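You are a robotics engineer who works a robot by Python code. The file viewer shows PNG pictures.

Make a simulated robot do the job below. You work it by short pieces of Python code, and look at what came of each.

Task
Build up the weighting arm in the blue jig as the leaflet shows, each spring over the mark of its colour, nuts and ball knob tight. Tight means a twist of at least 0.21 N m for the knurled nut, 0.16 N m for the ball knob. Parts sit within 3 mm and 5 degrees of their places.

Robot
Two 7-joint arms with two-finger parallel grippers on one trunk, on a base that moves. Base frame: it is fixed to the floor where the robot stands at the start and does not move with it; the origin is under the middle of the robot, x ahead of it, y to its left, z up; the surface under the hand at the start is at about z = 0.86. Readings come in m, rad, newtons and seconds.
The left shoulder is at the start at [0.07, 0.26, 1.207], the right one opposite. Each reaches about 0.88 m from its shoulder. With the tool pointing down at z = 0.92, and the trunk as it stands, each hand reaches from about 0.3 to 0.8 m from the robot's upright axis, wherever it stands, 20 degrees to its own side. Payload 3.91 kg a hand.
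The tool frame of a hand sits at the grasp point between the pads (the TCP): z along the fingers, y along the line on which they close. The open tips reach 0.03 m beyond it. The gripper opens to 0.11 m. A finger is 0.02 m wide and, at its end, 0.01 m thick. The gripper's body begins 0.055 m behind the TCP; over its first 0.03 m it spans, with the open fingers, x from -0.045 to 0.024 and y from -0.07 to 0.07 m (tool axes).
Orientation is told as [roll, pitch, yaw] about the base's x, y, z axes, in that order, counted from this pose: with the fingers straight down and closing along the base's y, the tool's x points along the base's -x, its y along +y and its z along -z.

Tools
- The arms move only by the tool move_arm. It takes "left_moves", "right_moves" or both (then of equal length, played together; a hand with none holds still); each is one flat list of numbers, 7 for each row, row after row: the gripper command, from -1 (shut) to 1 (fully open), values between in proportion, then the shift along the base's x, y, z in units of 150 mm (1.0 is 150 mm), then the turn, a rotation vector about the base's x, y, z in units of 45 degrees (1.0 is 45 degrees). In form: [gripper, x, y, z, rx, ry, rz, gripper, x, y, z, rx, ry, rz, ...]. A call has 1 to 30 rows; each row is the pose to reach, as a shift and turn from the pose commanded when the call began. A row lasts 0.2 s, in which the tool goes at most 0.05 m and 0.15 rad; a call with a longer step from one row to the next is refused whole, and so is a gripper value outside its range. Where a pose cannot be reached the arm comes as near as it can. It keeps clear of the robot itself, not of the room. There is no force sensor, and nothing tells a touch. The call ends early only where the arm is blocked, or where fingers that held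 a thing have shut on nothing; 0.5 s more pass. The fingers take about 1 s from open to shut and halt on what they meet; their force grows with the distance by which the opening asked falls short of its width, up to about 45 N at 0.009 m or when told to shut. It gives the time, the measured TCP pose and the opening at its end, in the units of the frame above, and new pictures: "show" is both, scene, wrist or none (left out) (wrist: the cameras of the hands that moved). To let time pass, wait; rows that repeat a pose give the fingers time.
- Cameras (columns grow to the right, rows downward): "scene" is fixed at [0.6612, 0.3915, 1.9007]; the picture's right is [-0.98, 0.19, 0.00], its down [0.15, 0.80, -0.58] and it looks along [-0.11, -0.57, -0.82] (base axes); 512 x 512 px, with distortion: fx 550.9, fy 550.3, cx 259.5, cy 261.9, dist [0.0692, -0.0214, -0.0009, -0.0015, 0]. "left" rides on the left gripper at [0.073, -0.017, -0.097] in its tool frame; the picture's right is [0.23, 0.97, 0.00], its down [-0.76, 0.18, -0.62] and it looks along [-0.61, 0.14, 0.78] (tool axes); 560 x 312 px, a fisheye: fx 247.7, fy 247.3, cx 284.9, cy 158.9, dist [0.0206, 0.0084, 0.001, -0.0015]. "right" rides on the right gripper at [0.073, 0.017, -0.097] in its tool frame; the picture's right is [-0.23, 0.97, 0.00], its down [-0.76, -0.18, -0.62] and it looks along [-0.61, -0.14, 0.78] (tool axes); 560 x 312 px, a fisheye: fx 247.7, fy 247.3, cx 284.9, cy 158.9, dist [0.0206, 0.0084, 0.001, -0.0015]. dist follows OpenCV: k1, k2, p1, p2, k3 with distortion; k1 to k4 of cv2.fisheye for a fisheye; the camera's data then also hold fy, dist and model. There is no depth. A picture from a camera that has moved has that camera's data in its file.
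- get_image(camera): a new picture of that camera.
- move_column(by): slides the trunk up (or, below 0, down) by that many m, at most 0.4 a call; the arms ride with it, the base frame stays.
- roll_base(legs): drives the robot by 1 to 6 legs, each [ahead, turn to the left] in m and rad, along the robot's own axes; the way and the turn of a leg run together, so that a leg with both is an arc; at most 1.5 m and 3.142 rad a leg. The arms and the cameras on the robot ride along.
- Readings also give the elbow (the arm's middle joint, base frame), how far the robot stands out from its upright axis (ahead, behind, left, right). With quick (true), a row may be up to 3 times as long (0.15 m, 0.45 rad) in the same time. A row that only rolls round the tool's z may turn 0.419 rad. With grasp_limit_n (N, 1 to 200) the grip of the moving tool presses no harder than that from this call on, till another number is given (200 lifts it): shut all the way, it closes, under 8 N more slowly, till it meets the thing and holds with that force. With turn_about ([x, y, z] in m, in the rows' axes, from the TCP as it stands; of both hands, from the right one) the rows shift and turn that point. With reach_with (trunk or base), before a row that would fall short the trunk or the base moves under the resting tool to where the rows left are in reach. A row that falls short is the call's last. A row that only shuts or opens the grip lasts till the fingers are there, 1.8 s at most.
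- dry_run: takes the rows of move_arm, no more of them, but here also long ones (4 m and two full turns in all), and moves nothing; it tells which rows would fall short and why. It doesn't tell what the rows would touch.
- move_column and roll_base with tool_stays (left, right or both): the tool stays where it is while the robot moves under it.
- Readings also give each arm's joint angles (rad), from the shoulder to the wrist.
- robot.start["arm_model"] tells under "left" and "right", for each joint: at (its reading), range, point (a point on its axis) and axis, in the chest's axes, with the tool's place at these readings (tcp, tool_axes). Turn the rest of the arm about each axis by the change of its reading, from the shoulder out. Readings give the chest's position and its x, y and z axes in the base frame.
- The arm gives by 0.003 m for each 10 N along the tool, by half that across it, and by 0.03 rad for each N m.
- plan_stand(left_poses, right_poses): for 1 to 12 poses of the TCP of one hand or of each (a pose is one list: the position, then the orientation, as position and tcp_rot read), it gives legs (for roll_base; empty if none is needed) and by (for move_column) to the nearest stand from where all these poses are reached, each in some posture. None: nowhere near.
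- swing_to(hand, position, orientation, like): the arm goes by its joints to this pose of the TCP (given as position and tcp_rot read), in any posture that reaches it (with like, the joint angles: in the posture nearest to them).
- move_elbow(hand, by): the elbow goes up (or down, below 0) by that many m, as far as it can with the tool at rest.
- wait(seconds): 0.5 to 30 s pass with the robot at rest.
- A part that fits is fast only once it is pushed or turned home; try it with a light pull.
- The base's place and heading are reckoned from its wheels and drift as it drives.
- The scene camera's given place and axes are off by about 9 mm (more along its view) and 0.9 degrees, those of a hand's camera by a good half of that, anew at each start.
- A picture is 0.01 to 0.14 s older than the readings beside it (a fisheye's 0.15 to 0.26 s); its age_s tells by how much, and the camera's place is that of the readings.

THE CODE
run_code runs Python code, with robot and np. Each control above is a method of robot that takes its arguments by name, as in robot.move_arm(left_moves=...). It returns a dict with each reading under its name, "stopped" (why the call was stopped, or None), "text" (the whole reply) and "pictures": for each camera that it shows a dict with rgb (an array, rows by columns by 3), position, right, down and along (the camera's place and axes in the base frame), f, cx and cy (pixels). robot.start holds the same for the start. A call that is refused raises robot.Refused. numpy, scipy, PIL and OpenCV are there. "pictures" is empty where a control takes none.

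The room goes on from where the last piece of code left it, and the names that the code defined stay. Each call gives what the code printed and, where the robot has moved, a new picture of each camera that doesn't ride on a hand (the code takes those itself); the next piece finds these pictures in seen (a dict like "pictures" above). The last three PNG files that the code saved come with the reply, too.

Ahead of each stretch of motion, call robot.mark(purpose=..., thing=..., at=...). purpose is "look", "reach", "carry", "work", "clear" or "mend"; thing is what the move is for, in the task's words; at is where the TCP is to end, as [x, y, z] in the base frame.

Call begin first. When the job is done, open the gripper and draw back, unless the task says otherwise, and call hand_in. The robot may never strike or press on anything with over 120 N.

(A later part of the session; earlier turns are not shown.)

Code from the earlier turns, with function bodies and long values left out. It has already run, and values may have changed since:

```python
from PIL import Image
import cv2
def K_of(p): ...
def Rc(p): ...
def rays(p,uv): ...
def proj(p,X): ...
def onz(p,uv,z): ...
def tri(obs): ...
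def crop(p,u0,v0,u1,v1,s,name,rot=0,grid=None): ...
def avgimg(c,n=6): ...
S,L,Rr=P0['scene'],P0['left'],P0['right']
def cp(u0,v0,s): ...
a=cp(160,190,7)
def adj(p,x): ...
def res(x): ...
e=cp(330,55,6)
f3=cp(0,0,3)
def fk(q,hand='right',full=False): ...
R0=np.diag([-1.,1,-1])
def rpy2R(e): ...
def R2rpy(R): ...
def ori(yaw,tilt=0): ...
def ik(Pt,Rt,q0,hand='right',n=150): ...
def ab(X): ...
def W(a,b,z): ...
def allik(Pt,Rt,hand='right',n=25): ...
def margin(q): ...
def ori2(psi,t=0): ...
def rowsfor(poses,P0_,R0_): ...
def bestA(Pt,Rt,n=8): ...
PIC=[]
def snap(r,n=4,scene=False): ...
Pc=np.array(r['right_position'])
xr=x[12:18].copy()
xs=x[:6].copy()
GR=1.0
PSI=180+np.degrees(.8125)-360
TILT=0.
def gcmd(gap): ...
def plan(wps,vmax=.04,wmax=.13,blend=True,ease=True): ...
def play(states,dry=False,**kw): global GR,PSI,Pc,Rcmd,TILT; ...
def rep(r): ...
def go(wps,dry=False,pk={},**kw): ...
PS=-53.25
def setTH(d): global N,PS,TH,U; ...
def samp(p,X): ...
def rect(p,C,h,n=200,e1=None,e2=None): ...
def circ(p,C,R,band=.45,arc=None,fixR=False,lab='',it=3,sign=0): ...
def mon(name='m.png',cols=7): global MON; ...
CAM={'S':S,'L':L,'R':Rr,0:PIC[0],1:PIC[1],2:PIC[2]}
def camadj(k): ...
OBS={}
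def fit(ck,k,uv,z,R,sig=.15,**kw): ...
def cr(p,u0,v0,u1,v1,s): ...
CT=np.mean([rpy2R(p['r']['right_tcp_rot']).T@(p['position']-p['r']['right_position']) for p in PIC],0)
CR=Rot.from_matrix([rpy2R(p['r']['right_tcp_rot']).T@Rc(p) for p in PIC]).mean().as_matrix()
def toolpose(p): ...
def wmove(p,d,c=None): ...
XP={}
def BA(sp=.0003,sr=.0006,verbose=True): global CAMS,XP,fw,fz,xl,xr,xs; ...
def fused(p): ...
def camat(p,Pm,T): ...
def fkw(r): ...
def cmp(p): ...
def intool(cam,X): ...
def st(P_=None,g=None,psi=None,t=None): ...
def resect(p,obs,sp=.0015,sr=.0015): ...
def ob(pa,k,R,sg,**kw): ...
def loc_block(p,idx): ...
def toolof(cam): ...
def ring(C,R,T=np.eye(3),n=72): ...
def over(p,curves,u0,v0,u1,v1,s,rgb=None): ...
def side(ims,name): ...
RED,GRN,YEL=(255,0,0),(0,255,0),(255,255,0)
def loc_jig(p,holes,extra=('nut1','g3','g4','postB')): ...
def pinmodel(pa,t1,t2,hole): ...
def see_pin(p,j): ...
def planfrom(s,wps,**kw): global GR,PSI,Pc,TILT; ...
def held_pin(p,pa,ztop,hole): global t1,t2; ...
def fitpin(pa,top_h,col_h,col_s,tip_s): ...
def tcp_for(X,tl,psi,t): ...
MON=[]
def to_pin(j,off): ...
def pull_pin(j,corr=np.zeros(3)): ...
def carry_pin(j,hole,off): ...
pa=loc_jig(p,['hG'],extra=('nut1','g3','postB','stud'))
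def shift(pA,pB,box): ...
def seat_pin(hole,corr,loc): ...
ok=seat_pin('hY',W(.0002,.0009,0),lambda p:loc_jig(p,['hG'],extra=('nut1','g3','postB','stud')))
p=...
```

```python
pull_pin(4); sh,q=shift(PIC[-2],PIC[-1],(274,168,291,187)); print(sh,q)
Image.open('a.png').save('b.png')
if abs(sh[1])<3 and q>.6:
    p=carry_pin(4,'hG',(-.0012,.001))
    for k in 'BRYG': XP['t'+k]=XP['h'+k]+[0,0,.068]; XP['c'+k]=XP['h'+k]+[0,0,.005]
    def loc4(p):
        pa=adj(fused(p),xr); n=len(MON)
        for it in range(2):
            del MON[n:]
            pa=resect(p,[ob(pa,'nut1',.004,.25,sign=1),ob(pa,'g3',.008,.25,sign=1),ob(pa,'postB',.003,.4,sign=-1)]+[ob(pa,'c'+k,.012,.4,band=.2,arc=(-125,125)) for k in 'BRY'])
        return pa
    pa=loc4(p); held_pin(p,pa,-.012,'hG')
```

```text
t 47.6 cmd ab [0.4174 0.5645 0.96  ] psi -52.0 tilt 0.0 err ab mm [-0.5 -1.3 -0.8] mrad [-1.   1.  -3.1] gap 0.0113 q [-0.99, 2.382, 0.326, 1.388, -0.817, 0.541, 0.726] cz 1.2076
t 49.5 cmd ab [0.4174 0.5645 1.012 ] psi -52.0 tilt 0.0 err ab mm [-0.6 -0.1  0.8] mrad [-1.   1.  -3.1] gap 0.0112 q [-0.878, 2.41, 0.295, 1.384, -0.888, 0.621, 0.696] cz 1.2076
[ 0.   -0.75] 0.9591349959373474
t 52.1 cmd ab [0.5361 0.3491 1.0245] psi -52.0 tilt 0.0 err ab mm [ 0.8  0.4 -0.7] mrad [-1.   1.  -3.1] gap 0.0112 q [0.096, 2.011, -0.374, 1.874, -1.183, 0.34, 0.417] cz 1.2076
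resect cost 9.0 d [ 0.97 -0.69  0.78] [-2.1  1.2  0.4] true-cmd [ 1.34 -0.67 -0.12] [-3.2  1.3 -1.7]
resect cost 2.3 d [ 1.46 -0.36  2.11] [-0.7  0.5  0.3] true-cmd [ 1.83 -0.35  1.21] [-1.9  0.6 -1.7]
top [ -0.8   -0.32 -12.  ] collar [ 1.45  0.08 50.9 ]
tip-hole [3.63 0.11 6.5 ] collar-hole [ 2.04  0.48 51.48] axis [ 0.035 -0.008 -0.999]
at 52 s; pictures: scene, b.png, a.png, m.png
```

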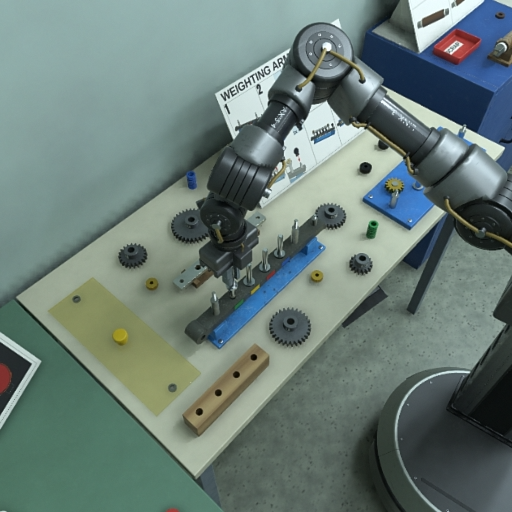

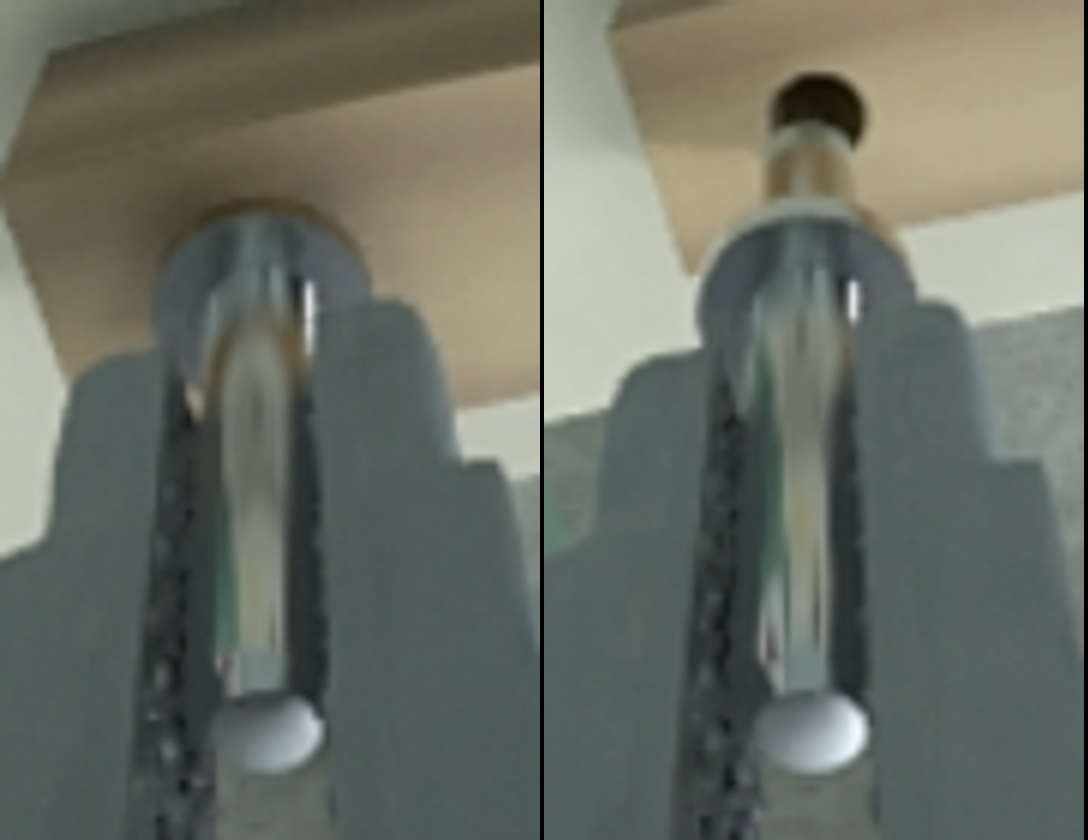

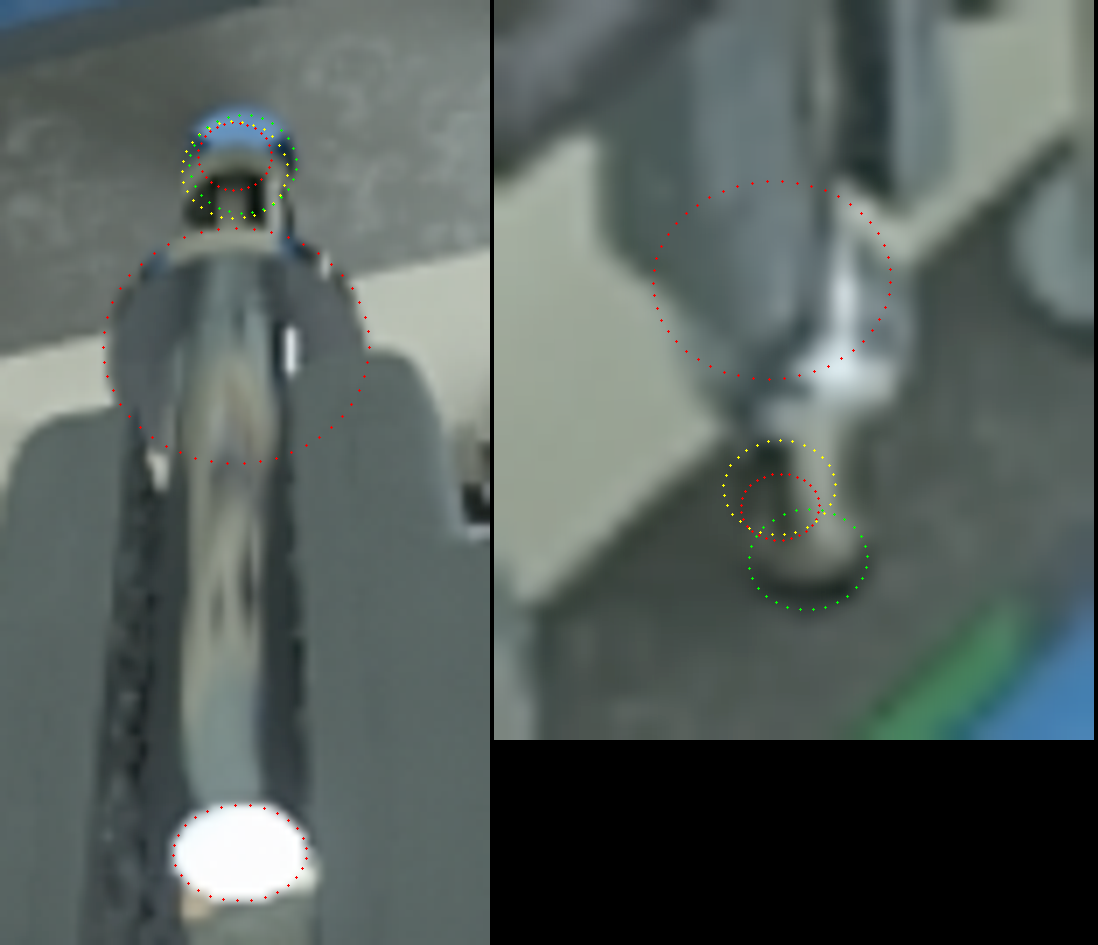

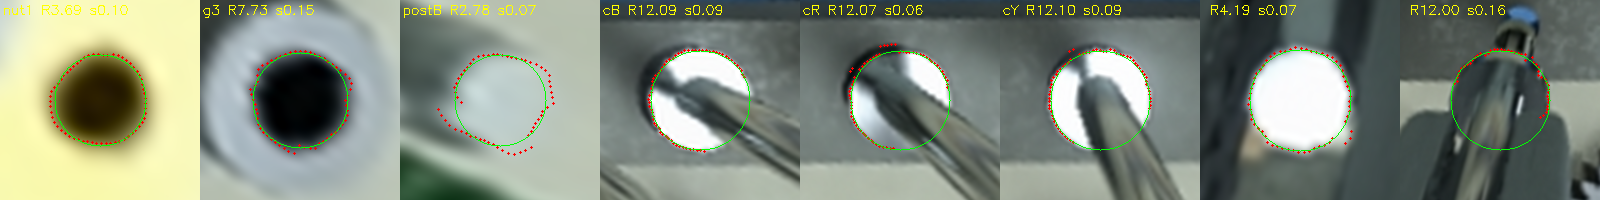

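```python
ok=seat_pin('hG',W(0,-.0002,0),loc4)
Sc=CAMS['S']
print('blue top',ab(tri([(Sc,f3(573,521)),(CAMS['R'],f3(712,484))])[0]))
print('leaf bl',ab(tri([(Sc,a(712,127)),(CAMS['R'],f3(806,204))])[0]),'tl',ab(tri([(Sc,f3(645,279)),(CAMS['R'],f3(546,682))])[0]))
print('leaf br',ab(onz(Sc,e(228,440),.86)),'tr',ab(onz(Sc,(338,19),1.128)),'back',ab(onz(Sc,f3(634,510),.858)))
print('green top',ab(tri([(Sc,e(262,1012)),(CAMS[5],f3(1452,343)),(CAMS[1],f3(1556,214))])[0]))
print('table back',ab(onz(Sc,[f3(50,890),f3(400,635),f3(690,432)],.858)))
crop(PIC[-1],0,0,560,312,3,'a.png',grid=20)
im=Image.fromarray((255*(S['rgb']/255.)**.6).astype(np.uint8)); 
side([np.array(im.crop((0,120,240,330)).resize((960,840),Image.BICUBIC)),np.array(im.crop((320,0,430,120)).resize((770,840),Image.BICUBIC))],'c.png')
```

```text
t 53.4 cmd ab [0.5361 0.3489 1.0075] psi -52.0 tilt 0.0 err ab mm [0.7 0.1 1.1] mrad [-1.   1.  -3.1] gap 0.0115 q [0.086, 1.981, -0.387, 1.876, -1.169, 0.307, 0.421] cz 1.2076
resect cost 7.3 d [ 0.97 -0.35  0.27] [-1.5  0.7  0.5] true-cmd [ 1.14 -0.45  0.53] [-2.2  1.8 -1.7]
resect cost 4.9 d [ 1.13 -0.24  0.69] [-1.   0.5  0.5] true-cmd [ 1.3  -0.34  0.95] [-1.8  1.6 -1.7]
lag 0.0009497386522867579 slip [0. 0.] 0.9983804821968079
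t 55.0 cmd ab [0.5361 0.3489 0.9792] psi -52.0 tilt 0.0 err ab mm [0.1 0.4 1.7] mrad [-1.  -1.  -3.1] gap 0.0268 q [0.063, 1.932, -0.405, 1.873, -1.145, 0.248, 0.421] cz 1.2076
blue top [0.8787129  0.1469358  0.90328241]
leaf bl [0.69475113 0.08431583 0.86260845] tl [0.84439743 0.0761724  1.12343379]
leaf br [[ 0.67623029 -0.33933626  0.86      ]] tr [[ 0.81640949 -0.33128824  1.128     ]] back [[0.88566166 0.072879   0.858     ]]
green top [ 0.44503623 -0.03290228  0.90016777]
table back [[ 0.91835411  0.64019461  0.858     ]
 [ 0.92390359  0.30688856  0.858     ]
 [ 0.91912458 -0.03240302  0.858     ]]
at 55 s; pictures: scene, b.png, a.png, c.png
```

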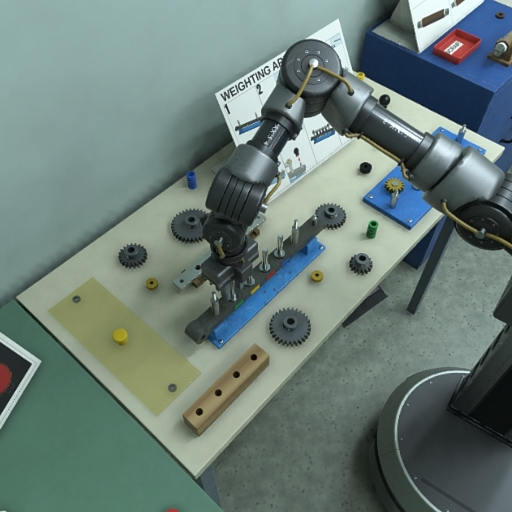

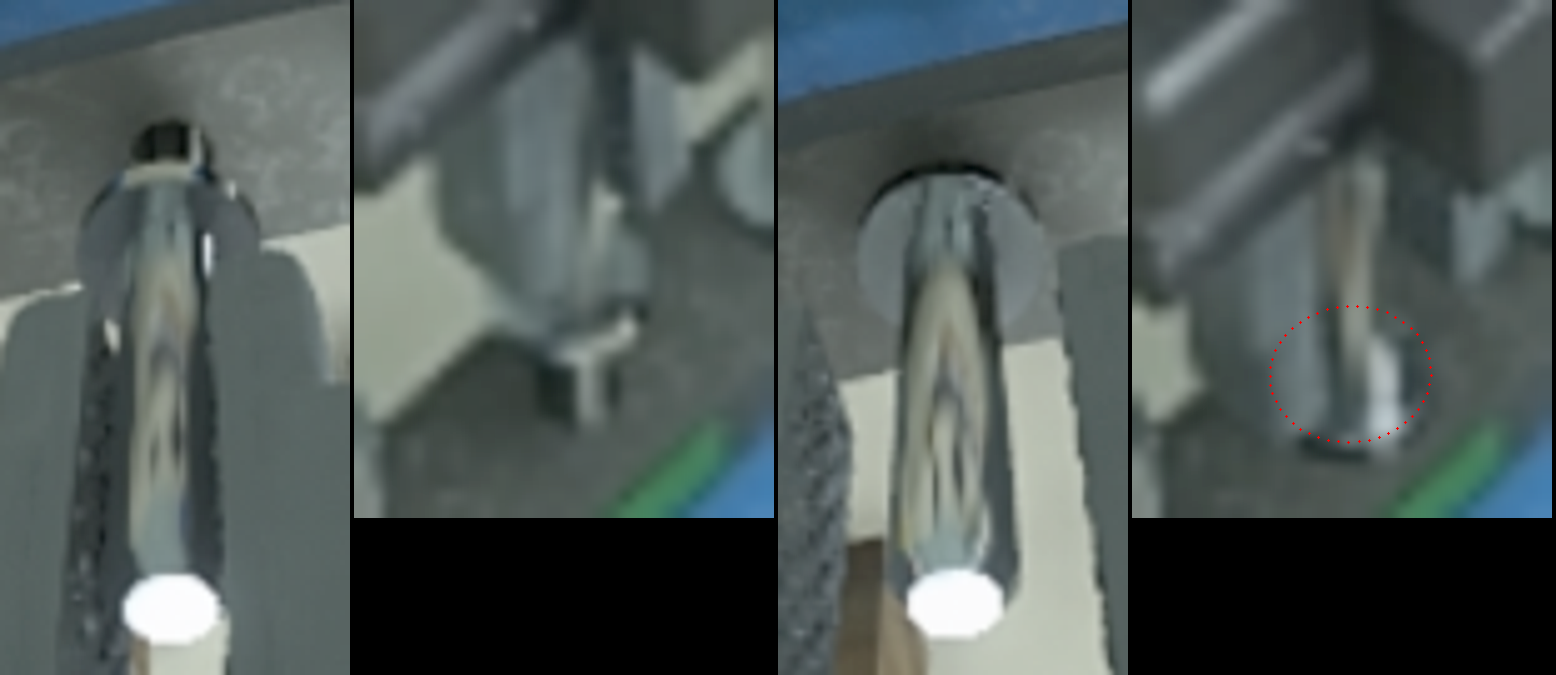

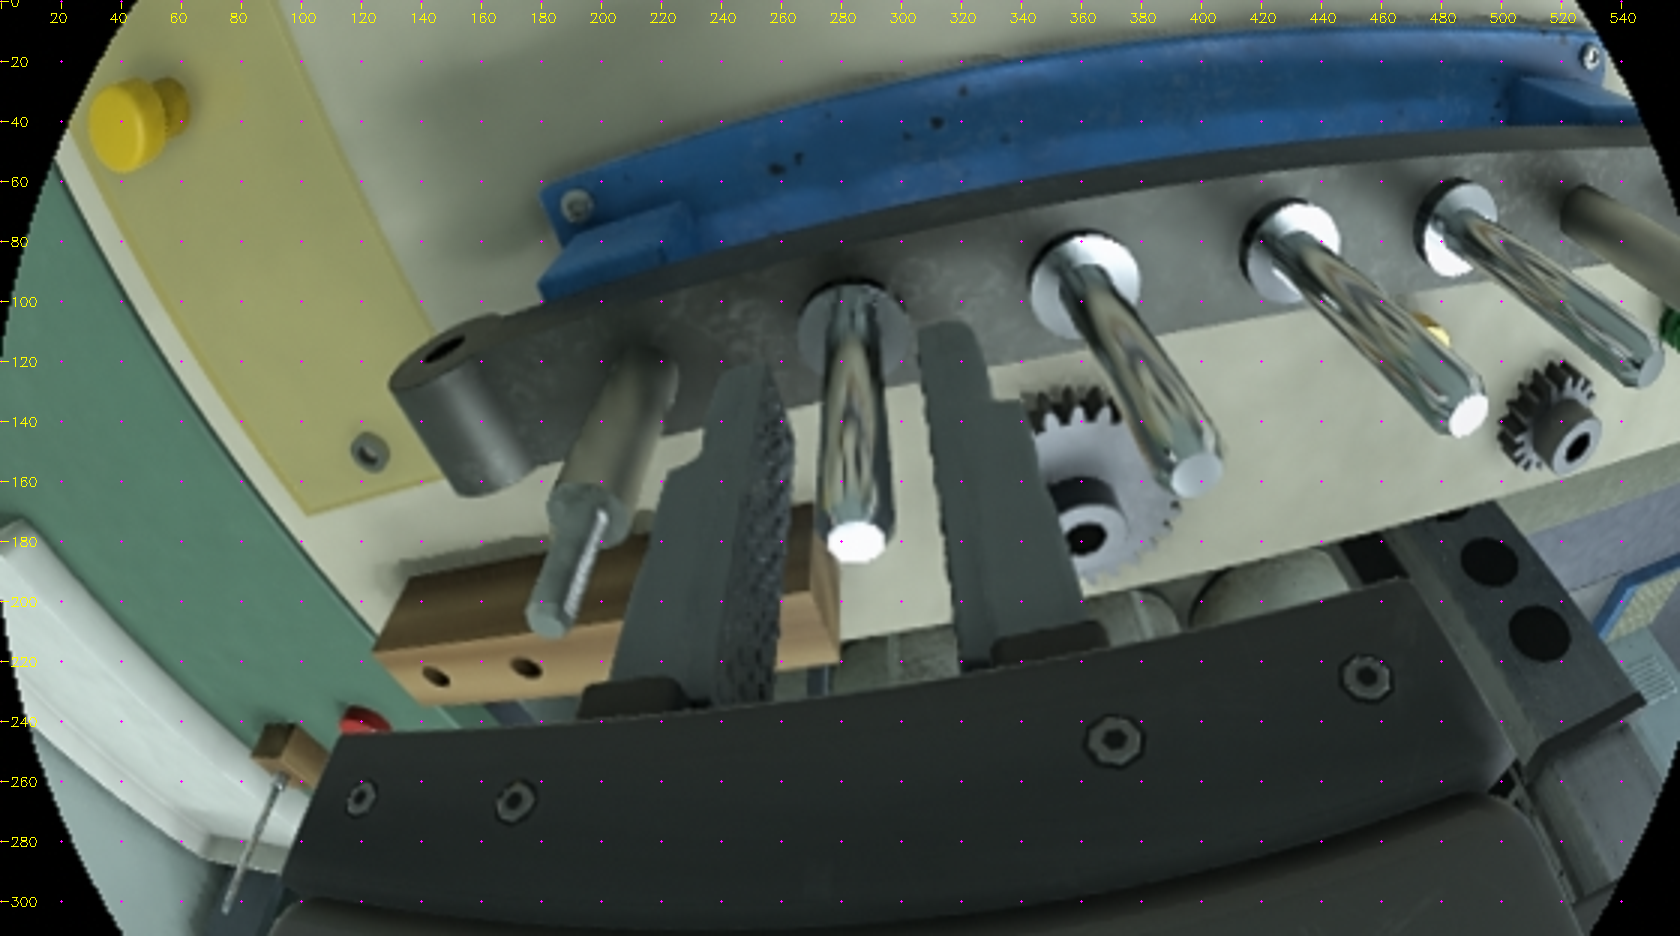

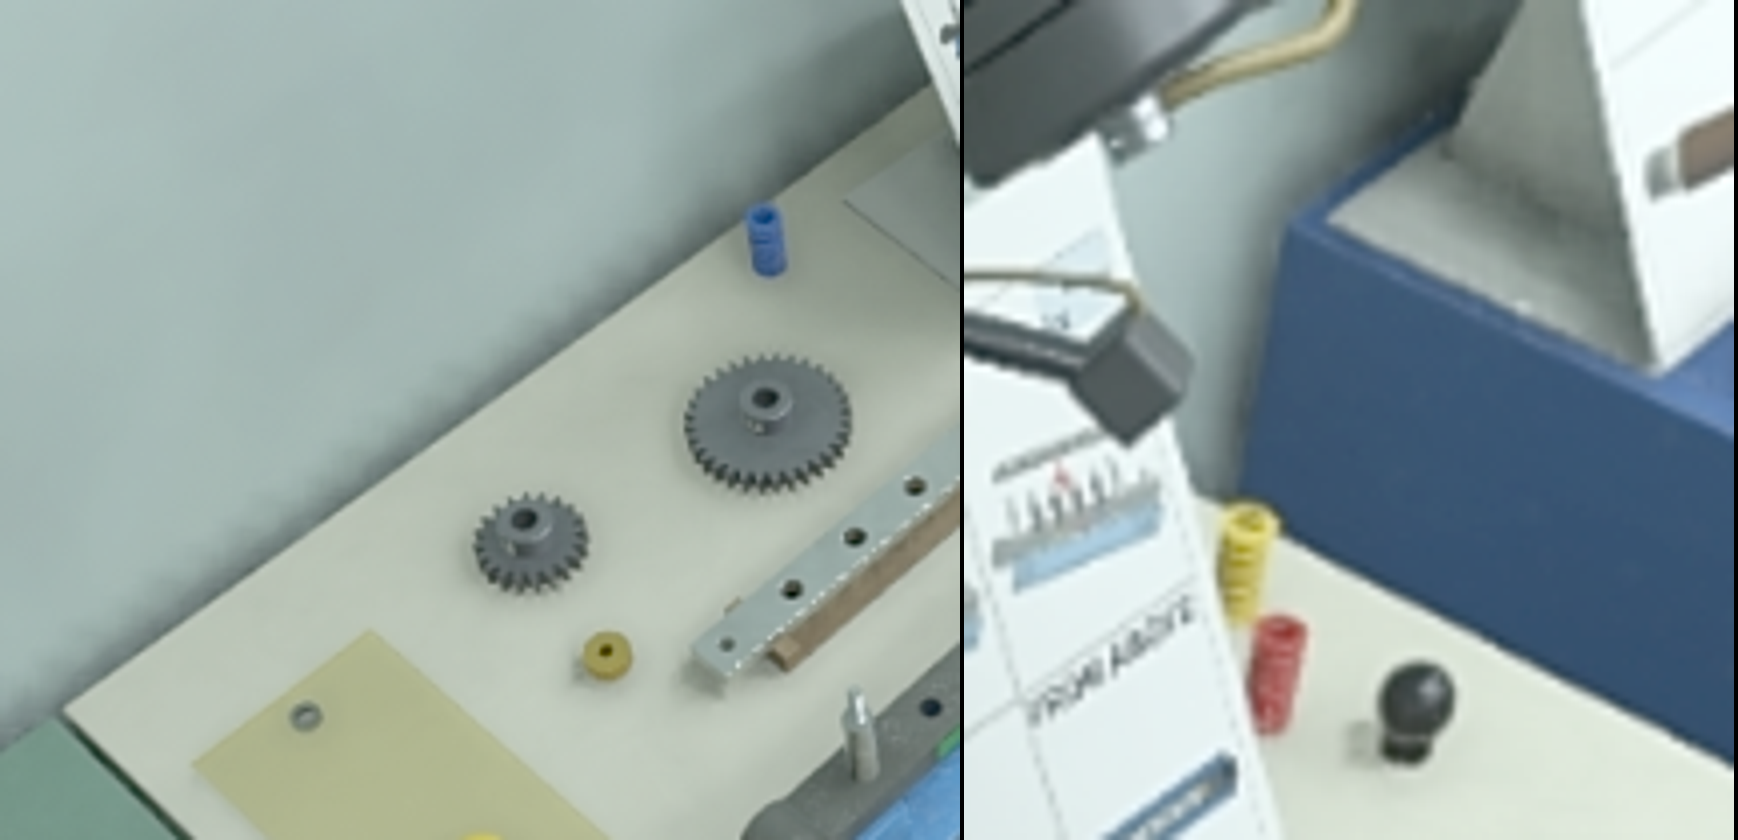

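```python
def boxpts(x0,x1,y0,y1,z0,z1,n=5):
    g=np.array(np.meshgrid(np.linspace(x0,x1,n),np.linspace(y0,y1,n),np.linspace(z0,z1,n))).reshape(3,-1).T
    k=sum(((np.abs(g[:,i]-lo)<1e-9)|(np.abs(g[:,i]-hi)<1e-9)).astype(int) for i,(lo,hi) in enumerate([(x0,x1),(y0,y1),(z0,z1)]))
    return g[k>=2]
HAND=np.vstack([boxpts(-.025,.025,-.07,.07,-.085,-.055,7),boxpts(-.04,.03,-.07,.07,-.125,-.085,7),boxpts(-.06,-.02,-.02,.02,-.125,-.08)])
CAMB=CT+boxpts(-.018,.018,-.018,.018,-.03,.003)@CR.T
def armspheres(q,r):
    P_,T,pts,axs=fk(q,full=True); A=np.array(r['chest axes']).T; pts=pts@A.T+r['chest position']; P_=A@P_+r['chest position']; T=A@T
    S_=[(P_-T[:,2]*z,.045) for z in (.14,.165,.19)]+[(pts[4],.065)]+[(pts[3]+(pts[4]-pts[3])*t,.055) for t in np.linspace(0,1,7)]+[(pts[3],.07)]+[(pts[1]+(pts[3]-pts[1])*t,.065) for t in np.linspace(0,1,8)]
    return S_
r0=dict(robot.start); Pt=np.array(r0['right_position']); 
cur=[(Pt+HAND@R0.T,RED),(Pt+CAMB@R0.T,GRN)]+[(ring(c_,rr,Rc(S),40),YEL) for c_,rr in armspheres(r0['right_joint angles'],r0)]
p=PIC[-1]; Pt,Tt=toolpose(fused(p))
cur2=[(Pt+HAND@Tt.T,RED),(Pt+CAMB@Tt.T,GRN)]+[(ring(c_,rr,Rc(S),40),YEL) for c_,rr in armspheres(p['r']['right_joint angles'],p['r'])]
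side([over(adj(S,xs),cur,250,0,380,150,6),over(CAMS['S'],cur2,170,20,512,320,3,p['scene']['rgb'])],'a.png')
```

```text
at 55 s; pictures: a.png
```

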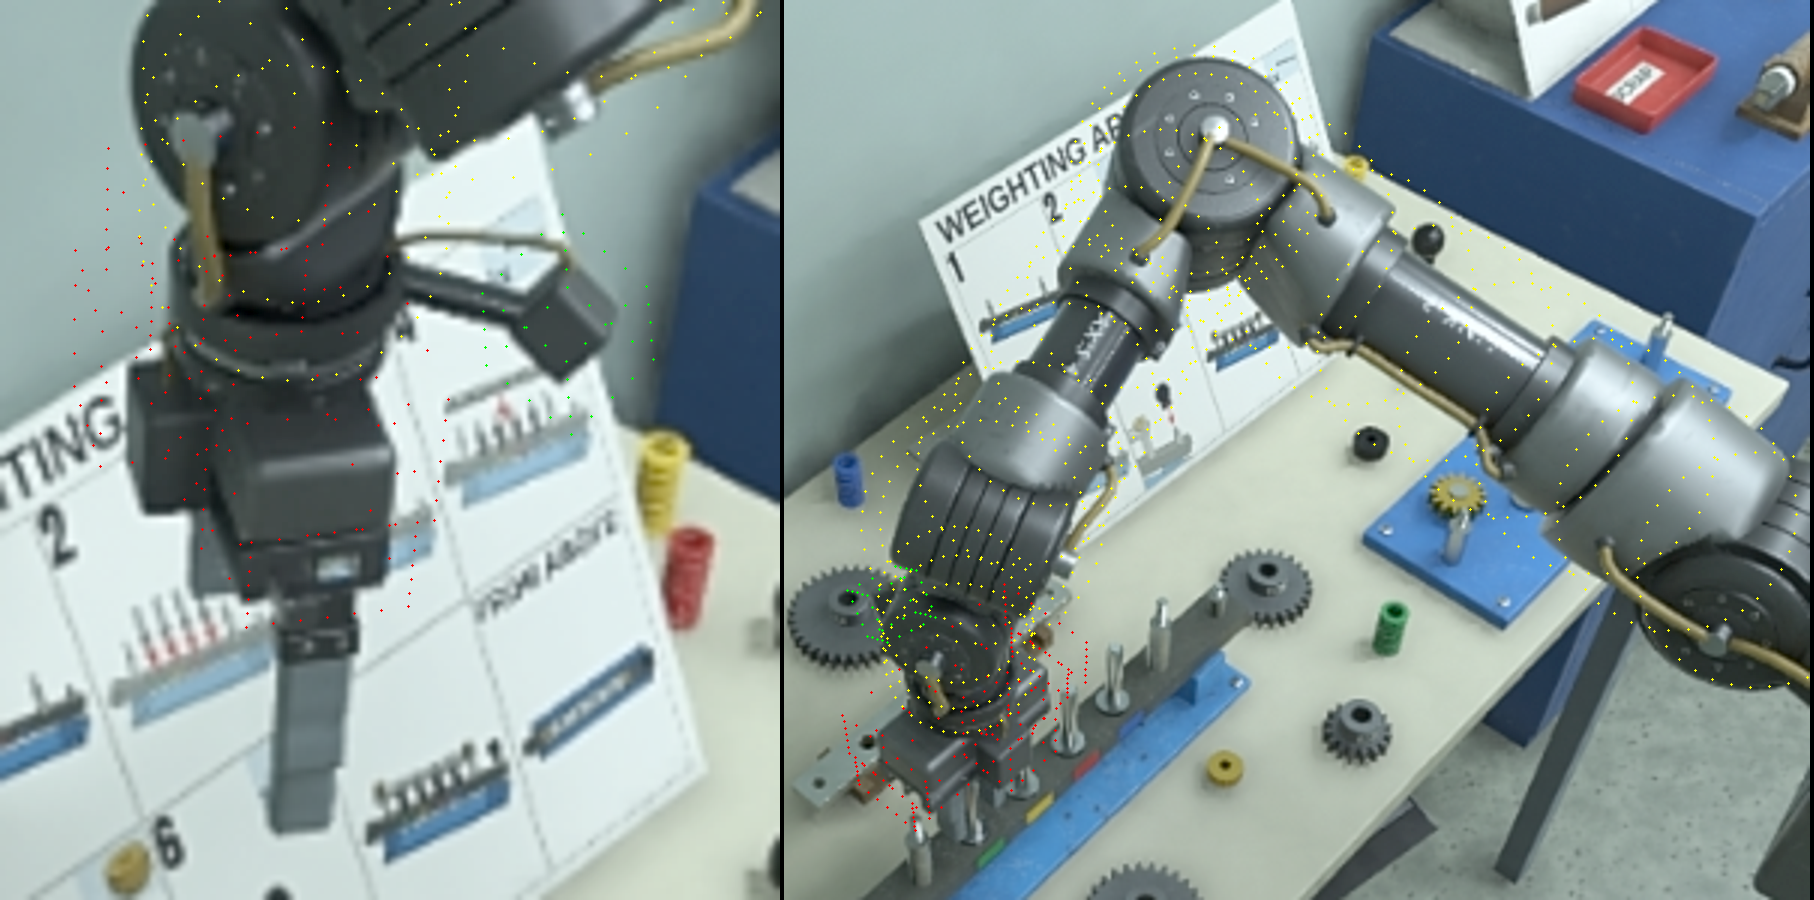

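```python
HAND=np.vstack([boxpts(-.026,.026,-.068,.068,-.125,-.055,7),boxpts(-.048,-.02,-.02,.02,-.125,-.075)])
CAMB=CT+boxpts(-.016,.016,-.016,.016,-.026,.003)@CR.T
from scipy.spatial import cKDTree
def quad(A,B,C,D,n=40):
    s,t=[g.ravel()[:,None] for g in np.meshgrid(np.linspace(0,1,n),np.linspace(0,1,n))]; A,B,C,D=map(np.array,(A,B,C,D))
    return (A*(1-s)+B*s)*(1-t)+(D*(1-s)+C*s)*t
LEAF=cKDTree(np.vstack([quad([.692,.085,.858],[.676,-.34,.858],[.828,-.345,1.125],[.845,.078,1.125],70)]))
def clear(Pp,psi,t,q=None,r=None):
    T=ori2(psi,t); X=ab(Pp+np.vstack([HAND,CAMB])@T.T)
    o=dict(leaf=LEAF.query(X)[0].min(),wall=.925-X[:,0].max(),cab=X[:,1].min()+.545,low=X[:,2].min())
    if q is not None:
        sp=armspheres(q,r); o['armleaf']=min(LEAF.query(ab(c_))[0]-rr for c_,rr in sp)
    return {k:round(float(v),3) for k,v in o.items()}
def tochest(Pp,T,r):
    A=np.array(r['chest axes']).T; return A.T@(Pp-r['chest position']),A.T@T
def follow(states,r):
    q=np.array(r['right_joint angles']); out=[]
    for s in states:
        q,er=ik(*tochest(s[:3],ori2(s[3],s[4]),r),q); out.append((q,er))
    return out
r=PIC[-1]['r']
BL=W(.8787,.147,.903)
for dpsi,t in [(-25,30),(-35,30),(-45,30),(-25,37),(-35,37),(-45,37),(-35,45)]:
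    T=ori2(PS+dpsi,t); gp=BL-[0,0,.02]-T[:,2]*.015
    wps=[(Pc+[0,0,.06],PS,0,0),(gp+W(-.05,.04,.1),PS+dpsi,t,0),(gp,PS+dpsi,t,0)]
    sts=plan(wps); qs=follow(sts,r)
    print(dpsi,t,clear(gp,PS+dpsi,t,qs[-1][0],r),qs[-1][0].round(2),round(qs[-1][1],4),go(wps,dry=True))
```

```text
-25 30 {'leaf': 0.032, 'wall': 0.023, 'cab': 0.636, 'low': 0.931, 'armleaf': 0.057} [ 0.28  1.77 -1.35  1.03 -0.75  0.13  0.17] 0.0 every row is in reach
-35 30 {'leaf': 0.041, 'wall': 0.018, 'cab': 0.643, 'low': 0.931, 'armleaf': 0.069} [ 0.1   1.7  -1.1   0.88 -0.91  0.18  0.22] 0.0 every row is in reach
-45 30 {'leaf': 0.052, 'wall': 0.007, 'cab': 0.648, 'low': 0.931, 'armleaf': 0.081} [-0.84  1.67 -0.24  0.68 -0.98  0.33  0.32] 0.0001 every row is in reach
-25 37 {'leaf': 0.033, 'wall': 0.037, 'cab': 0.639, 'low': 0.923, 'armleaf': 0.061} [ 0.2   1.77 -1.28  1.12 -0.77 -0.04  0.24] 0.0 every row is in reach
-35 37 {'leaf': 0.046, 'wall': 0.025, 'cab': 0.649, 'low': 0.923, 'armleaf': 0.077} [ 0.01  1.69 -1.    0.94 -0.95  0.01  0.28] 0.0 every row is in reach
-45 37 {'leaf': 0.058, 'wall': 0.013, 'cab': 0.659, 'low': 0.923, 'armleaf': 0.091} [-1.04  1.68 -0.    0.72 -1.05  0.16  0.34] 0.0001 every row is in reach
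-35 45 {'leaf': 0.051, 'wall': 0.033, 'cab': 0.654, 'low': 0.913, 'armleaf': 0.085} [-0.13  1.67 -0.82  0.98 -1.02 -0.18  0.32] 0.0 every row is in reach
at 55 s; pictures: scene
```

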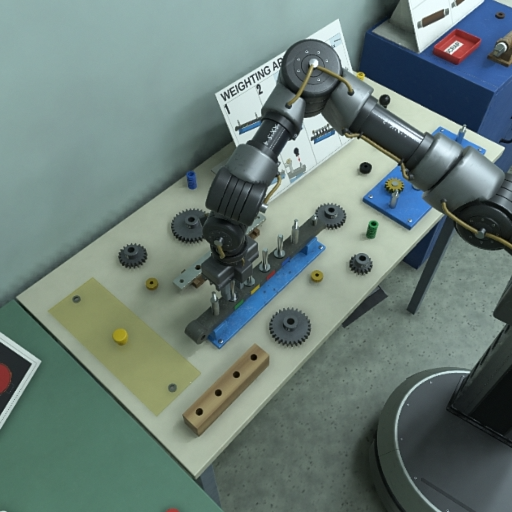

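```python
TL=35; psiB=PS-28; T=ori2(psiB,TL); gp=BL-[0,0,.018]-T[:,2]*.015; pre=gp-T[:,2]*.05
g=gcmd(.04)
wps=[(Pc+[0,0,.06],PS,0,GR,.03),(Pc+W(.04,-.01,.072),PS-3,4,g),(pre-T[:,2]*.04+W(-.01,.015,0),psiB+3,TL-4,g),(pre,psiB,TL,g,.025)]
sts=plan(wps); qs=follow(sts,r)
cl=[clear(s[:3],s[3],s[4],q[0],r) for s,q in zip(sts,qs)]; print({k:min(c_[k] for c_ in cl) for k in cl[0]}); txt=play(sts,dry=True); print(txt)
if 'every row' in txt:
    robot.mark(purpose='reach',thing='blue spring',at=gp.tolist())
    r=play(sts); p=snap(r,scene=True); cmp(p); pa=adj(fused(p),xr)
    crop(p,0,0,560,312,2,'a.png'); print(clear(Pc,PSI,TILT,r['right_joint angles'],r))
    side([over(pa,[(ring(BL,.011),RED),(ring(BL-[0,0,.045],.011),YEL)],220,60,350,170,8)],'b.png')
```

```text
{'leaf': 0.036, 'wall': 0.056, 'cab': 0.654, 'low': 0.968, 'armleaf': 0.079}
every row is in reach
t 58.2 cmd ab [0.8458 0.1645 0.9382] psi -80.0 tilt 35.0 err ab mm [-0.5  0.6 -0.2] mrad [ 0.7 -0.5  1.1] gap 0.0393 q [0.22, 1.866, -1.171, 1.236, -0.918, -0.031, 0.291] cz 1.2076
   cam [-2.   0.8 -1. ] [-1.5 -0.9  1.1]
   tcp [-0.5  0.6 -0.2] [ 0.7 -0.5  1.1]
   fk  [-1.8  0.7  0. ] [ 0.5  1.3 -1.2]
{'leaf': 0.036, 'wall': 0.056, 'cab': 0.654, 'low': 0.968, 'armleaf': 0.08}
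at 58 s; pictures: scene, a.png, b.png
```

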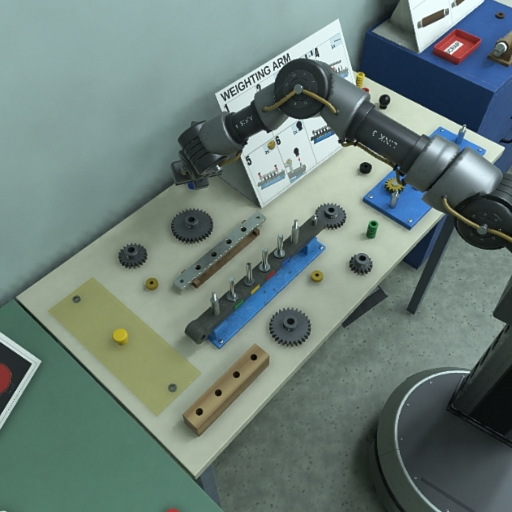

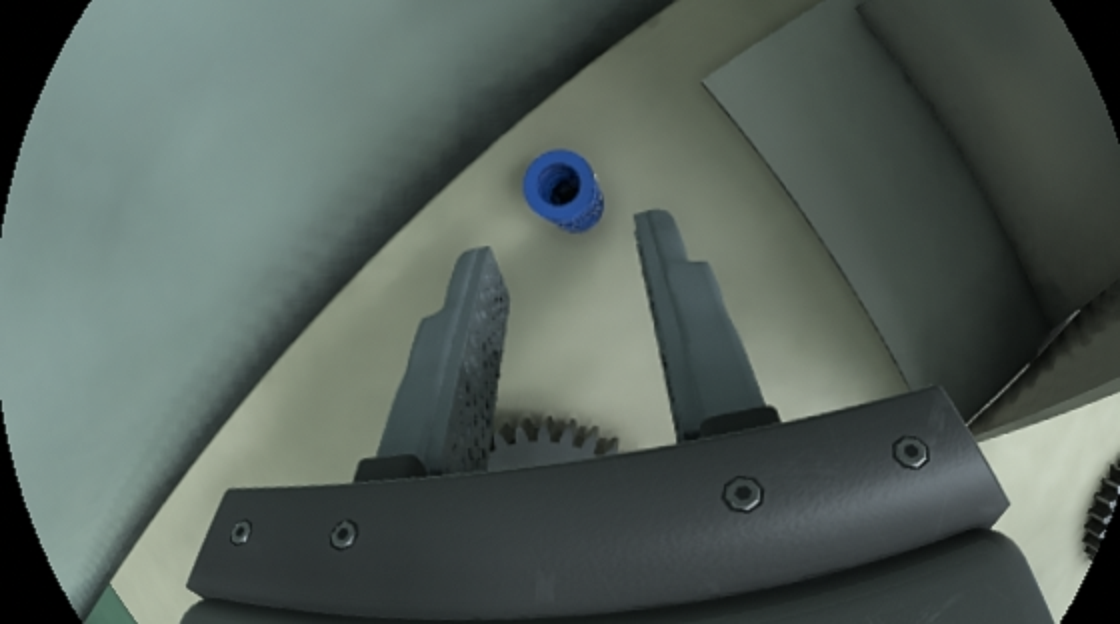

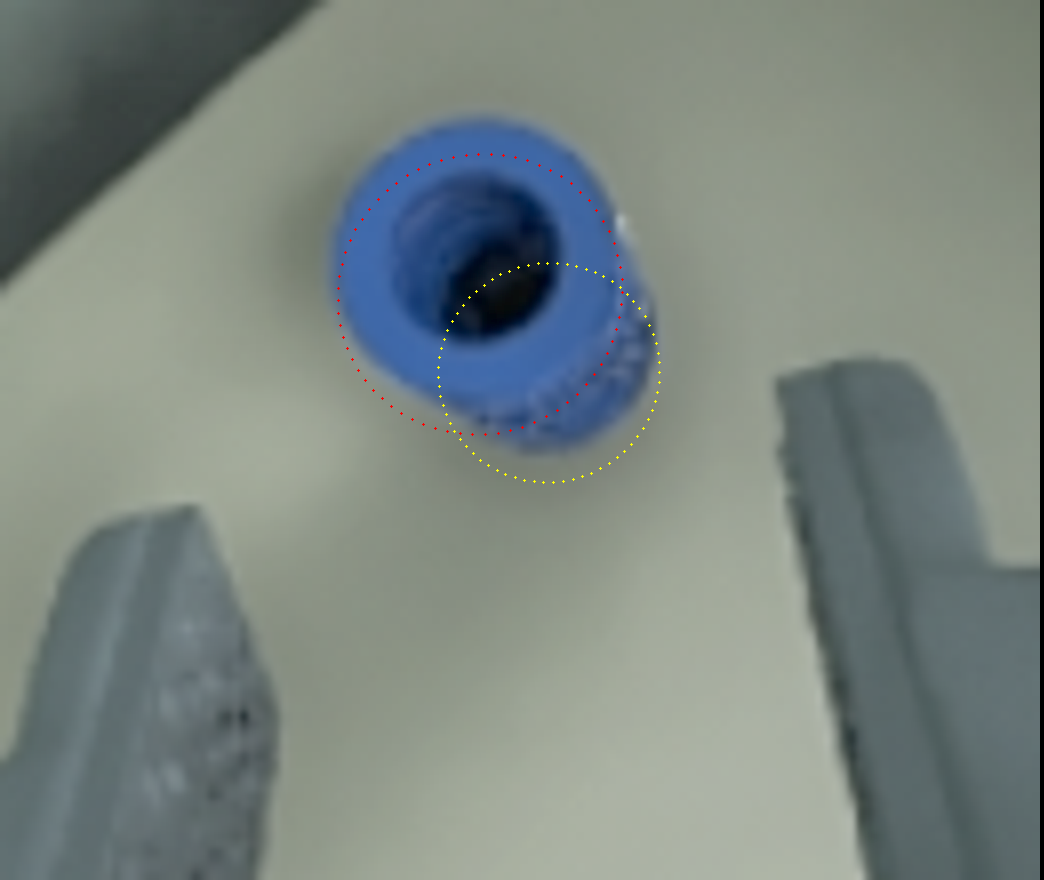

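```python
C,R=circ(pa,onz(pa,(279,92),.903)[0],.011,band=.2); Ci,Ri=circ(pa,C,.0065,band=.25); print(ab(C),R,ab(Ci),Ri)
BL=C; gp=BL-[0,0,.018]-T[:,2]*.015+(Pc-toolof(pa)[0])
def grip_spring(gp,name):
    robot.mark(purpose='reach',thing=name,at=gp.tolist())
    r=play(plan([(gp,PSI,TILT,gcmd(.034),.018)])+[st(gp,gcmd(.034)),st(gp,-1)],grasp_limit_n=20)
    p=snap(r); return p
p=grip_spring(gp,'blue spring'); pa=adj(fused(p),xr)
side([over(pa,[(ring(BL,.011),RED),(ring(BL-[0,0,.045],.0065),YEL)],220,90,350,200,8)],'b.png'); mon()
```

```text
[0.88078744 0.14555184 0.903     ] 0.011231167450651407 [0.88112602 0.14554439 0.903     ] 0.0066974223857977425
t 60.6 cmd ab [0.874  0.1491 0.8977] psi -80.0 tilt 35.0 err ab mm [-2.7 -0.9 -0.2] mrad [-0.3  1.1  1. ] gap 0.0216 q [0.194, 1.756, -1.25, 1.051, -0.81, 0.033, 0.237] cz 1.2076
at 61 s; pictures: scene, b.png, m.png
```

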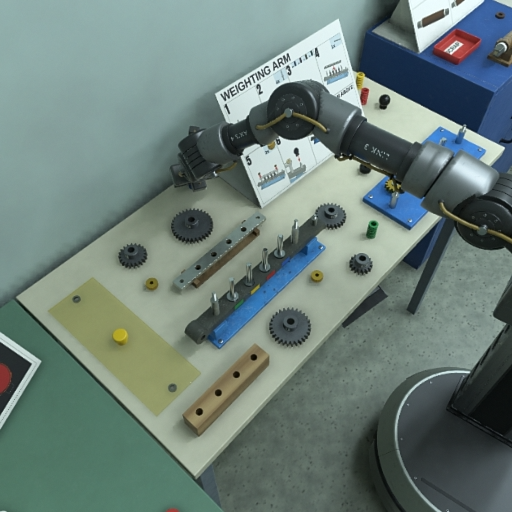

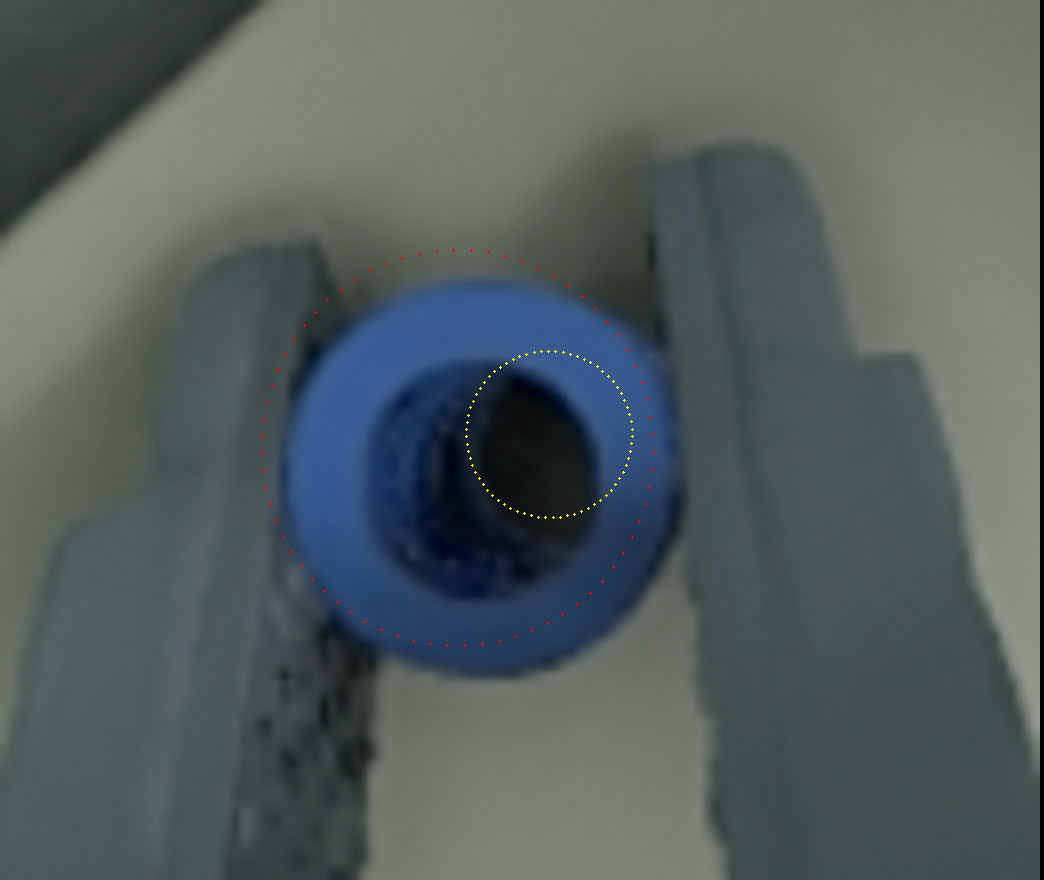

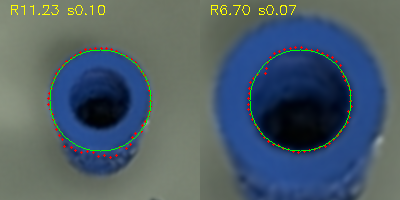

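```python
def held_spring(p,uv):
    global sT,sB
    pa=adj(fused(p),xr); C,R=circ(pa,onz(pa,uv,.903)[0],.011,band=.15); print('R',R); MON.clear()
    sT=intool(pa,C); sB=intool(pa,C-[0,0,.045]); print(sT.round(4),sB.round(4))
held_spring(p,(280,149.5))
psiP=PS-22
hov=tcp_for(XP['tB']+[0,0,.005],sB,psiP,TL)
wps=[(Pc+W(-.008,.004,.03),PSI,TL,-1,.025),(Pc+W(-.09,.05,.10),PSI,TL,-1),(hov+W(.06,.015,.022),psiP,TL,-1),(hov+[0,0,.014],psiP,TL,-1,.028),(hov,psiP,TL,-1,.008)]
def check(sts):
    qs=follow(sts,r); cl=[clear(s[:3],s[3],s[4],q[0],r) for s,q in zip(sts,qs)]; print({k:min(c_[k] for c_ in cl) for k in cl[0]},'end q',qs[-1][0].round(2),'ikerr',round(max(q[1] for q in qs),4),len(sts)); txt=play(sts,dry=True); print(txt); return 'every row' in txt
if check(plan(wps+[(hov-[0,0,.068],psiP,TL,-1)])):
    robot.mark(purpose='carry',thing='blue spring',at=(hov-[0,0,.068]).tolist())
    r=go(wps); p=snap(r,scene=True); pa=adj(fused(p),xr)
    crop(p,0,0,560,312,3,'a.png',grid=20)
```

```text
R 0.011118195849491655
[ 0.0085  0.0002 -0.0011] [-0.0173  0.0001  0.0358]
{'leaf': 0.033, 'wall': 0.031, 'cab': 0.64, 'low': 0.94, 'armleaf': 0.063} end q [-0.39  2.15 -0.41  2.45 -1.22 -0.3   1.46] ikerr 0.0002 16
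every row is in reach
t 63.9 cmd ab [0.5319 0.2008 1.0355] psi -74.0 tilt 35.0 err ab mm [-1.3  1.7 -1.9] mrad [-0.8  2.3 -4.3] gap 0.0216 q [-0.155, 2.3, -0.475, 2.491, -1.222, -0.112, 1.367] cz 1.2079
at 64 s; pictures: scene, a.png
```

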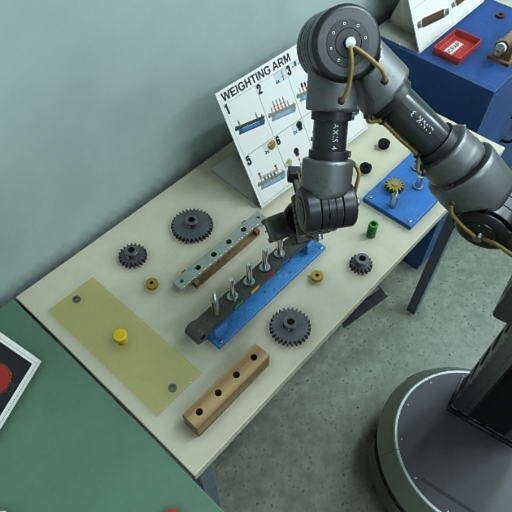

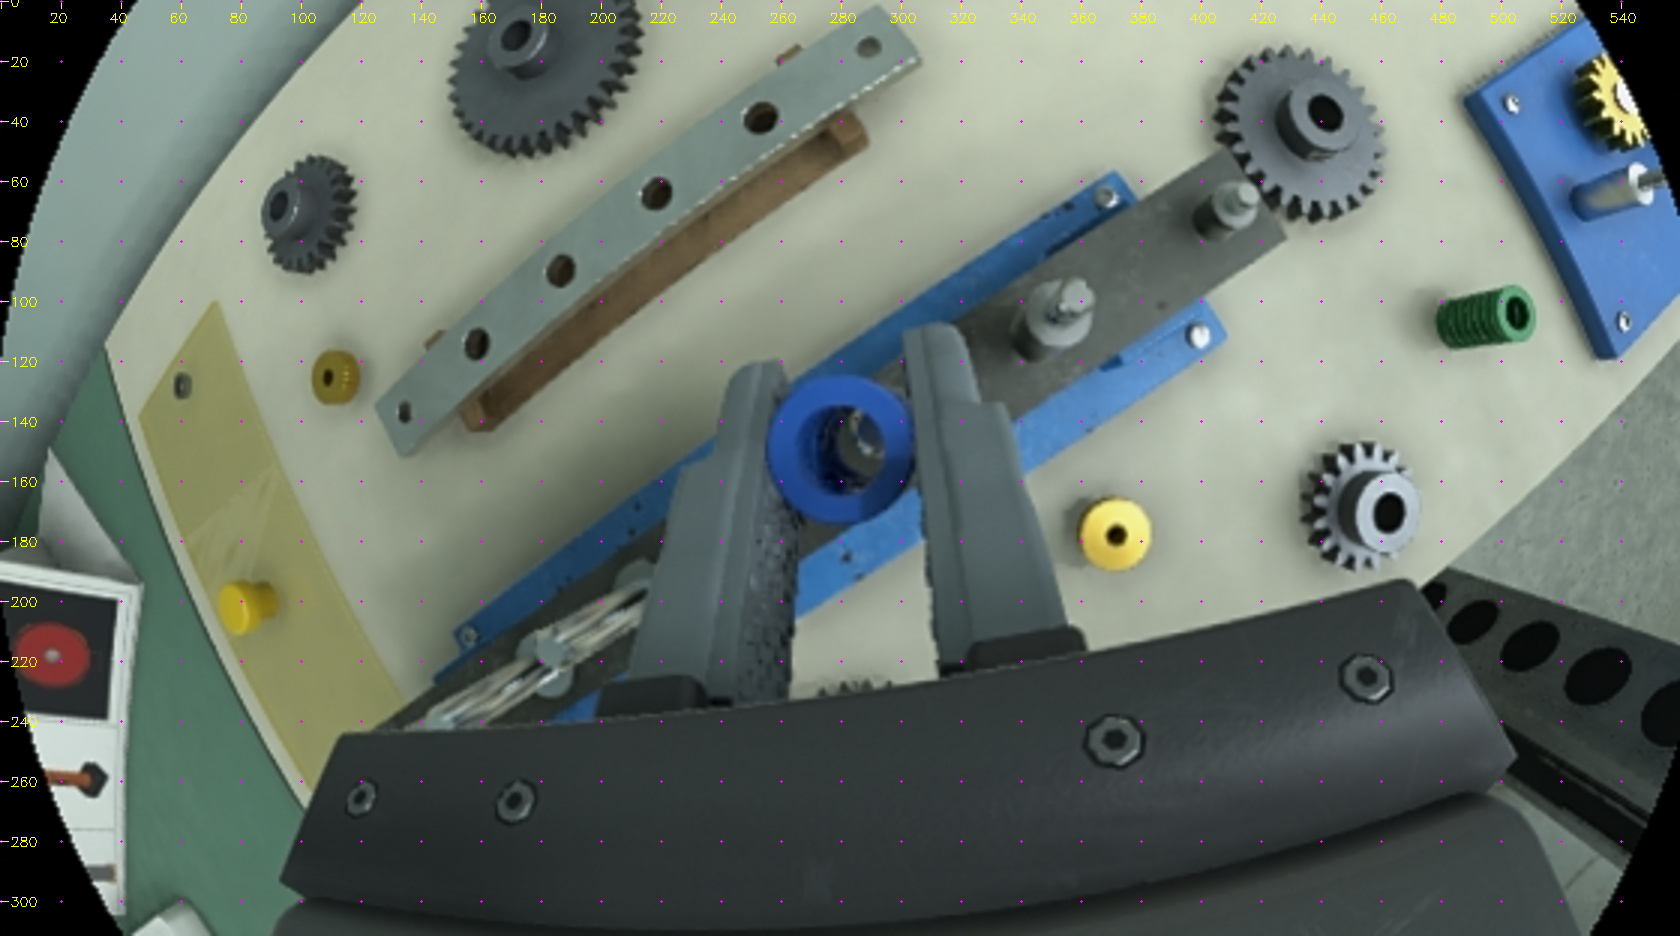

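```python
i=len(PIC)-1; iB=i; CAM[i]=fused(p)
for k,uv,R in [('b0',f3(868,46),.0046),('b1',f3(761,118),.0066),('b2',f3(656,193),.0066),('b3',f3(561,271),.0066),('b4',f3(476,344),.0066),('b5',f3(404,412),.0046)]: fit(i,k,uv,.885,R,sign=1,sig=.25,band=.3)
for k,uv in [('g2',f3(516,35)),('g4',f3(1326,112)),('g3',f3(1388,513))]: fit(i,k,uv,.888,.008,sign=1)
for k,uv in [('nut1',f3(1116,535)),('nut2',f3(328,378))]: fit(i,k,uv,.8735,.004,sign=1)
OBS[i,'postB']=(np.array(f3(1077,294)),.8); OBS[i,'stud']=(np.array(f3(1244,196)),.7)
for ck,uv in [(i,f3(1517,314)),(5,f3(1452,343)),(1,f3(1556,214)),('S',e(262,1012))]: fit(ck,'grn',uv,.903,.0066,sign=1,band=.3,sig=.3)
BA(.001,.001,False); mon()
for k in ['grn','nut1','nut2','b0','b5','postB','postG','stud','hB','hG']: print(k,ab(XP[k]).round(4))
for k in 'BRYG': XP['t'+k]=XP['h'+k]+[0,0,.068]; XP['c'+k]=XP['h'+k]+[0,0,.005]
pa=CAMS[i]
held_spring(PIC[-2],(280,149.5))
def show_spring(pa,k,name='b.png'):
    Pt,Tt=toolof(pa); print('bottom-pin',(ab(Pt+Tt@sB-XP['t'+k])*1e3).round(2),'true-cmd',(ab(Pt-Pc)*1e3).round(2))
    cur=[(ring(Pt+Tt@sT,.011),RED),(ring(Pt+Tt@sB,.0066,n=30),YEL),(ring(XP['t'+k],.0041,n=30),GRN)]
    side([over(pa,cur,250,118,310,180,12),over(pa,[],250,118,310,180,12)],name)
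show_spring(pa,'B')
```

```text
cost 79.72754016913453 268 xr [ 0.98 -3.56  7.77 -0.37 -3.06 11.26] +- [0.22 0.39 0.52 1.31 1.24 1.41] fing 0.009527720783004222 0.029837173872798446 frame [-0.0003  0.0016  0.023 ]
[[-0.    0.   -0.   -0.    0.   -0.  ]
 [-0.18 -0.24 -0.04 -0.12  0.04  0.08]
 [ 0.09  0.33  0.34  0.34 -0.11 -0.09]
 [-0.9   0.84  0.63  0.53  0.23 -0.58]
 [-0.28  0.58  0.2  -0.41  0.67 -4.83]
 [ 0.32 -0.87 -1.34 -0.75  0.19  0.58]
 [ 0.29 -2.12 -0.25  0.7  -0.31 -0.27]
 [ 0.35  0.08 -0.82  0.46 -0.21  1.14]
 [ 0.11  0.67  0.92 -0.37 -0.61  0.86]]
  res 0 c4 [-0.01  0.79]
  res 2 p1top [-0.29  1.08]
grn [ 0.4439 -0.0327  0.901 ]
nut1 [0.4603 0.1549 0.8729]
nut2 [0.7209 0.4216 0.8729]
b0 [0.6677 0.1276 0.8848]
b5 [0.6677 0.3778 0.8848]
postB [0.5378 0.148  0.9987]
postG [0.5374 0.3977 0.9987]
stud [0.5378 0.0784 0.9543]
hB [0.5377 0.198  0.923 ]
hG [0.5375 0.3478 0.9231]
R 0.011126244505244328
[ 0.0085  0.0003 -0.0011] [-0.0173  0.0002  0.0358]
bottom-pin [-1.83  1.48  5.43] true-cmd [-1.81  1.28  0.16]
at 64 s; pictures: m.png, b.png
```

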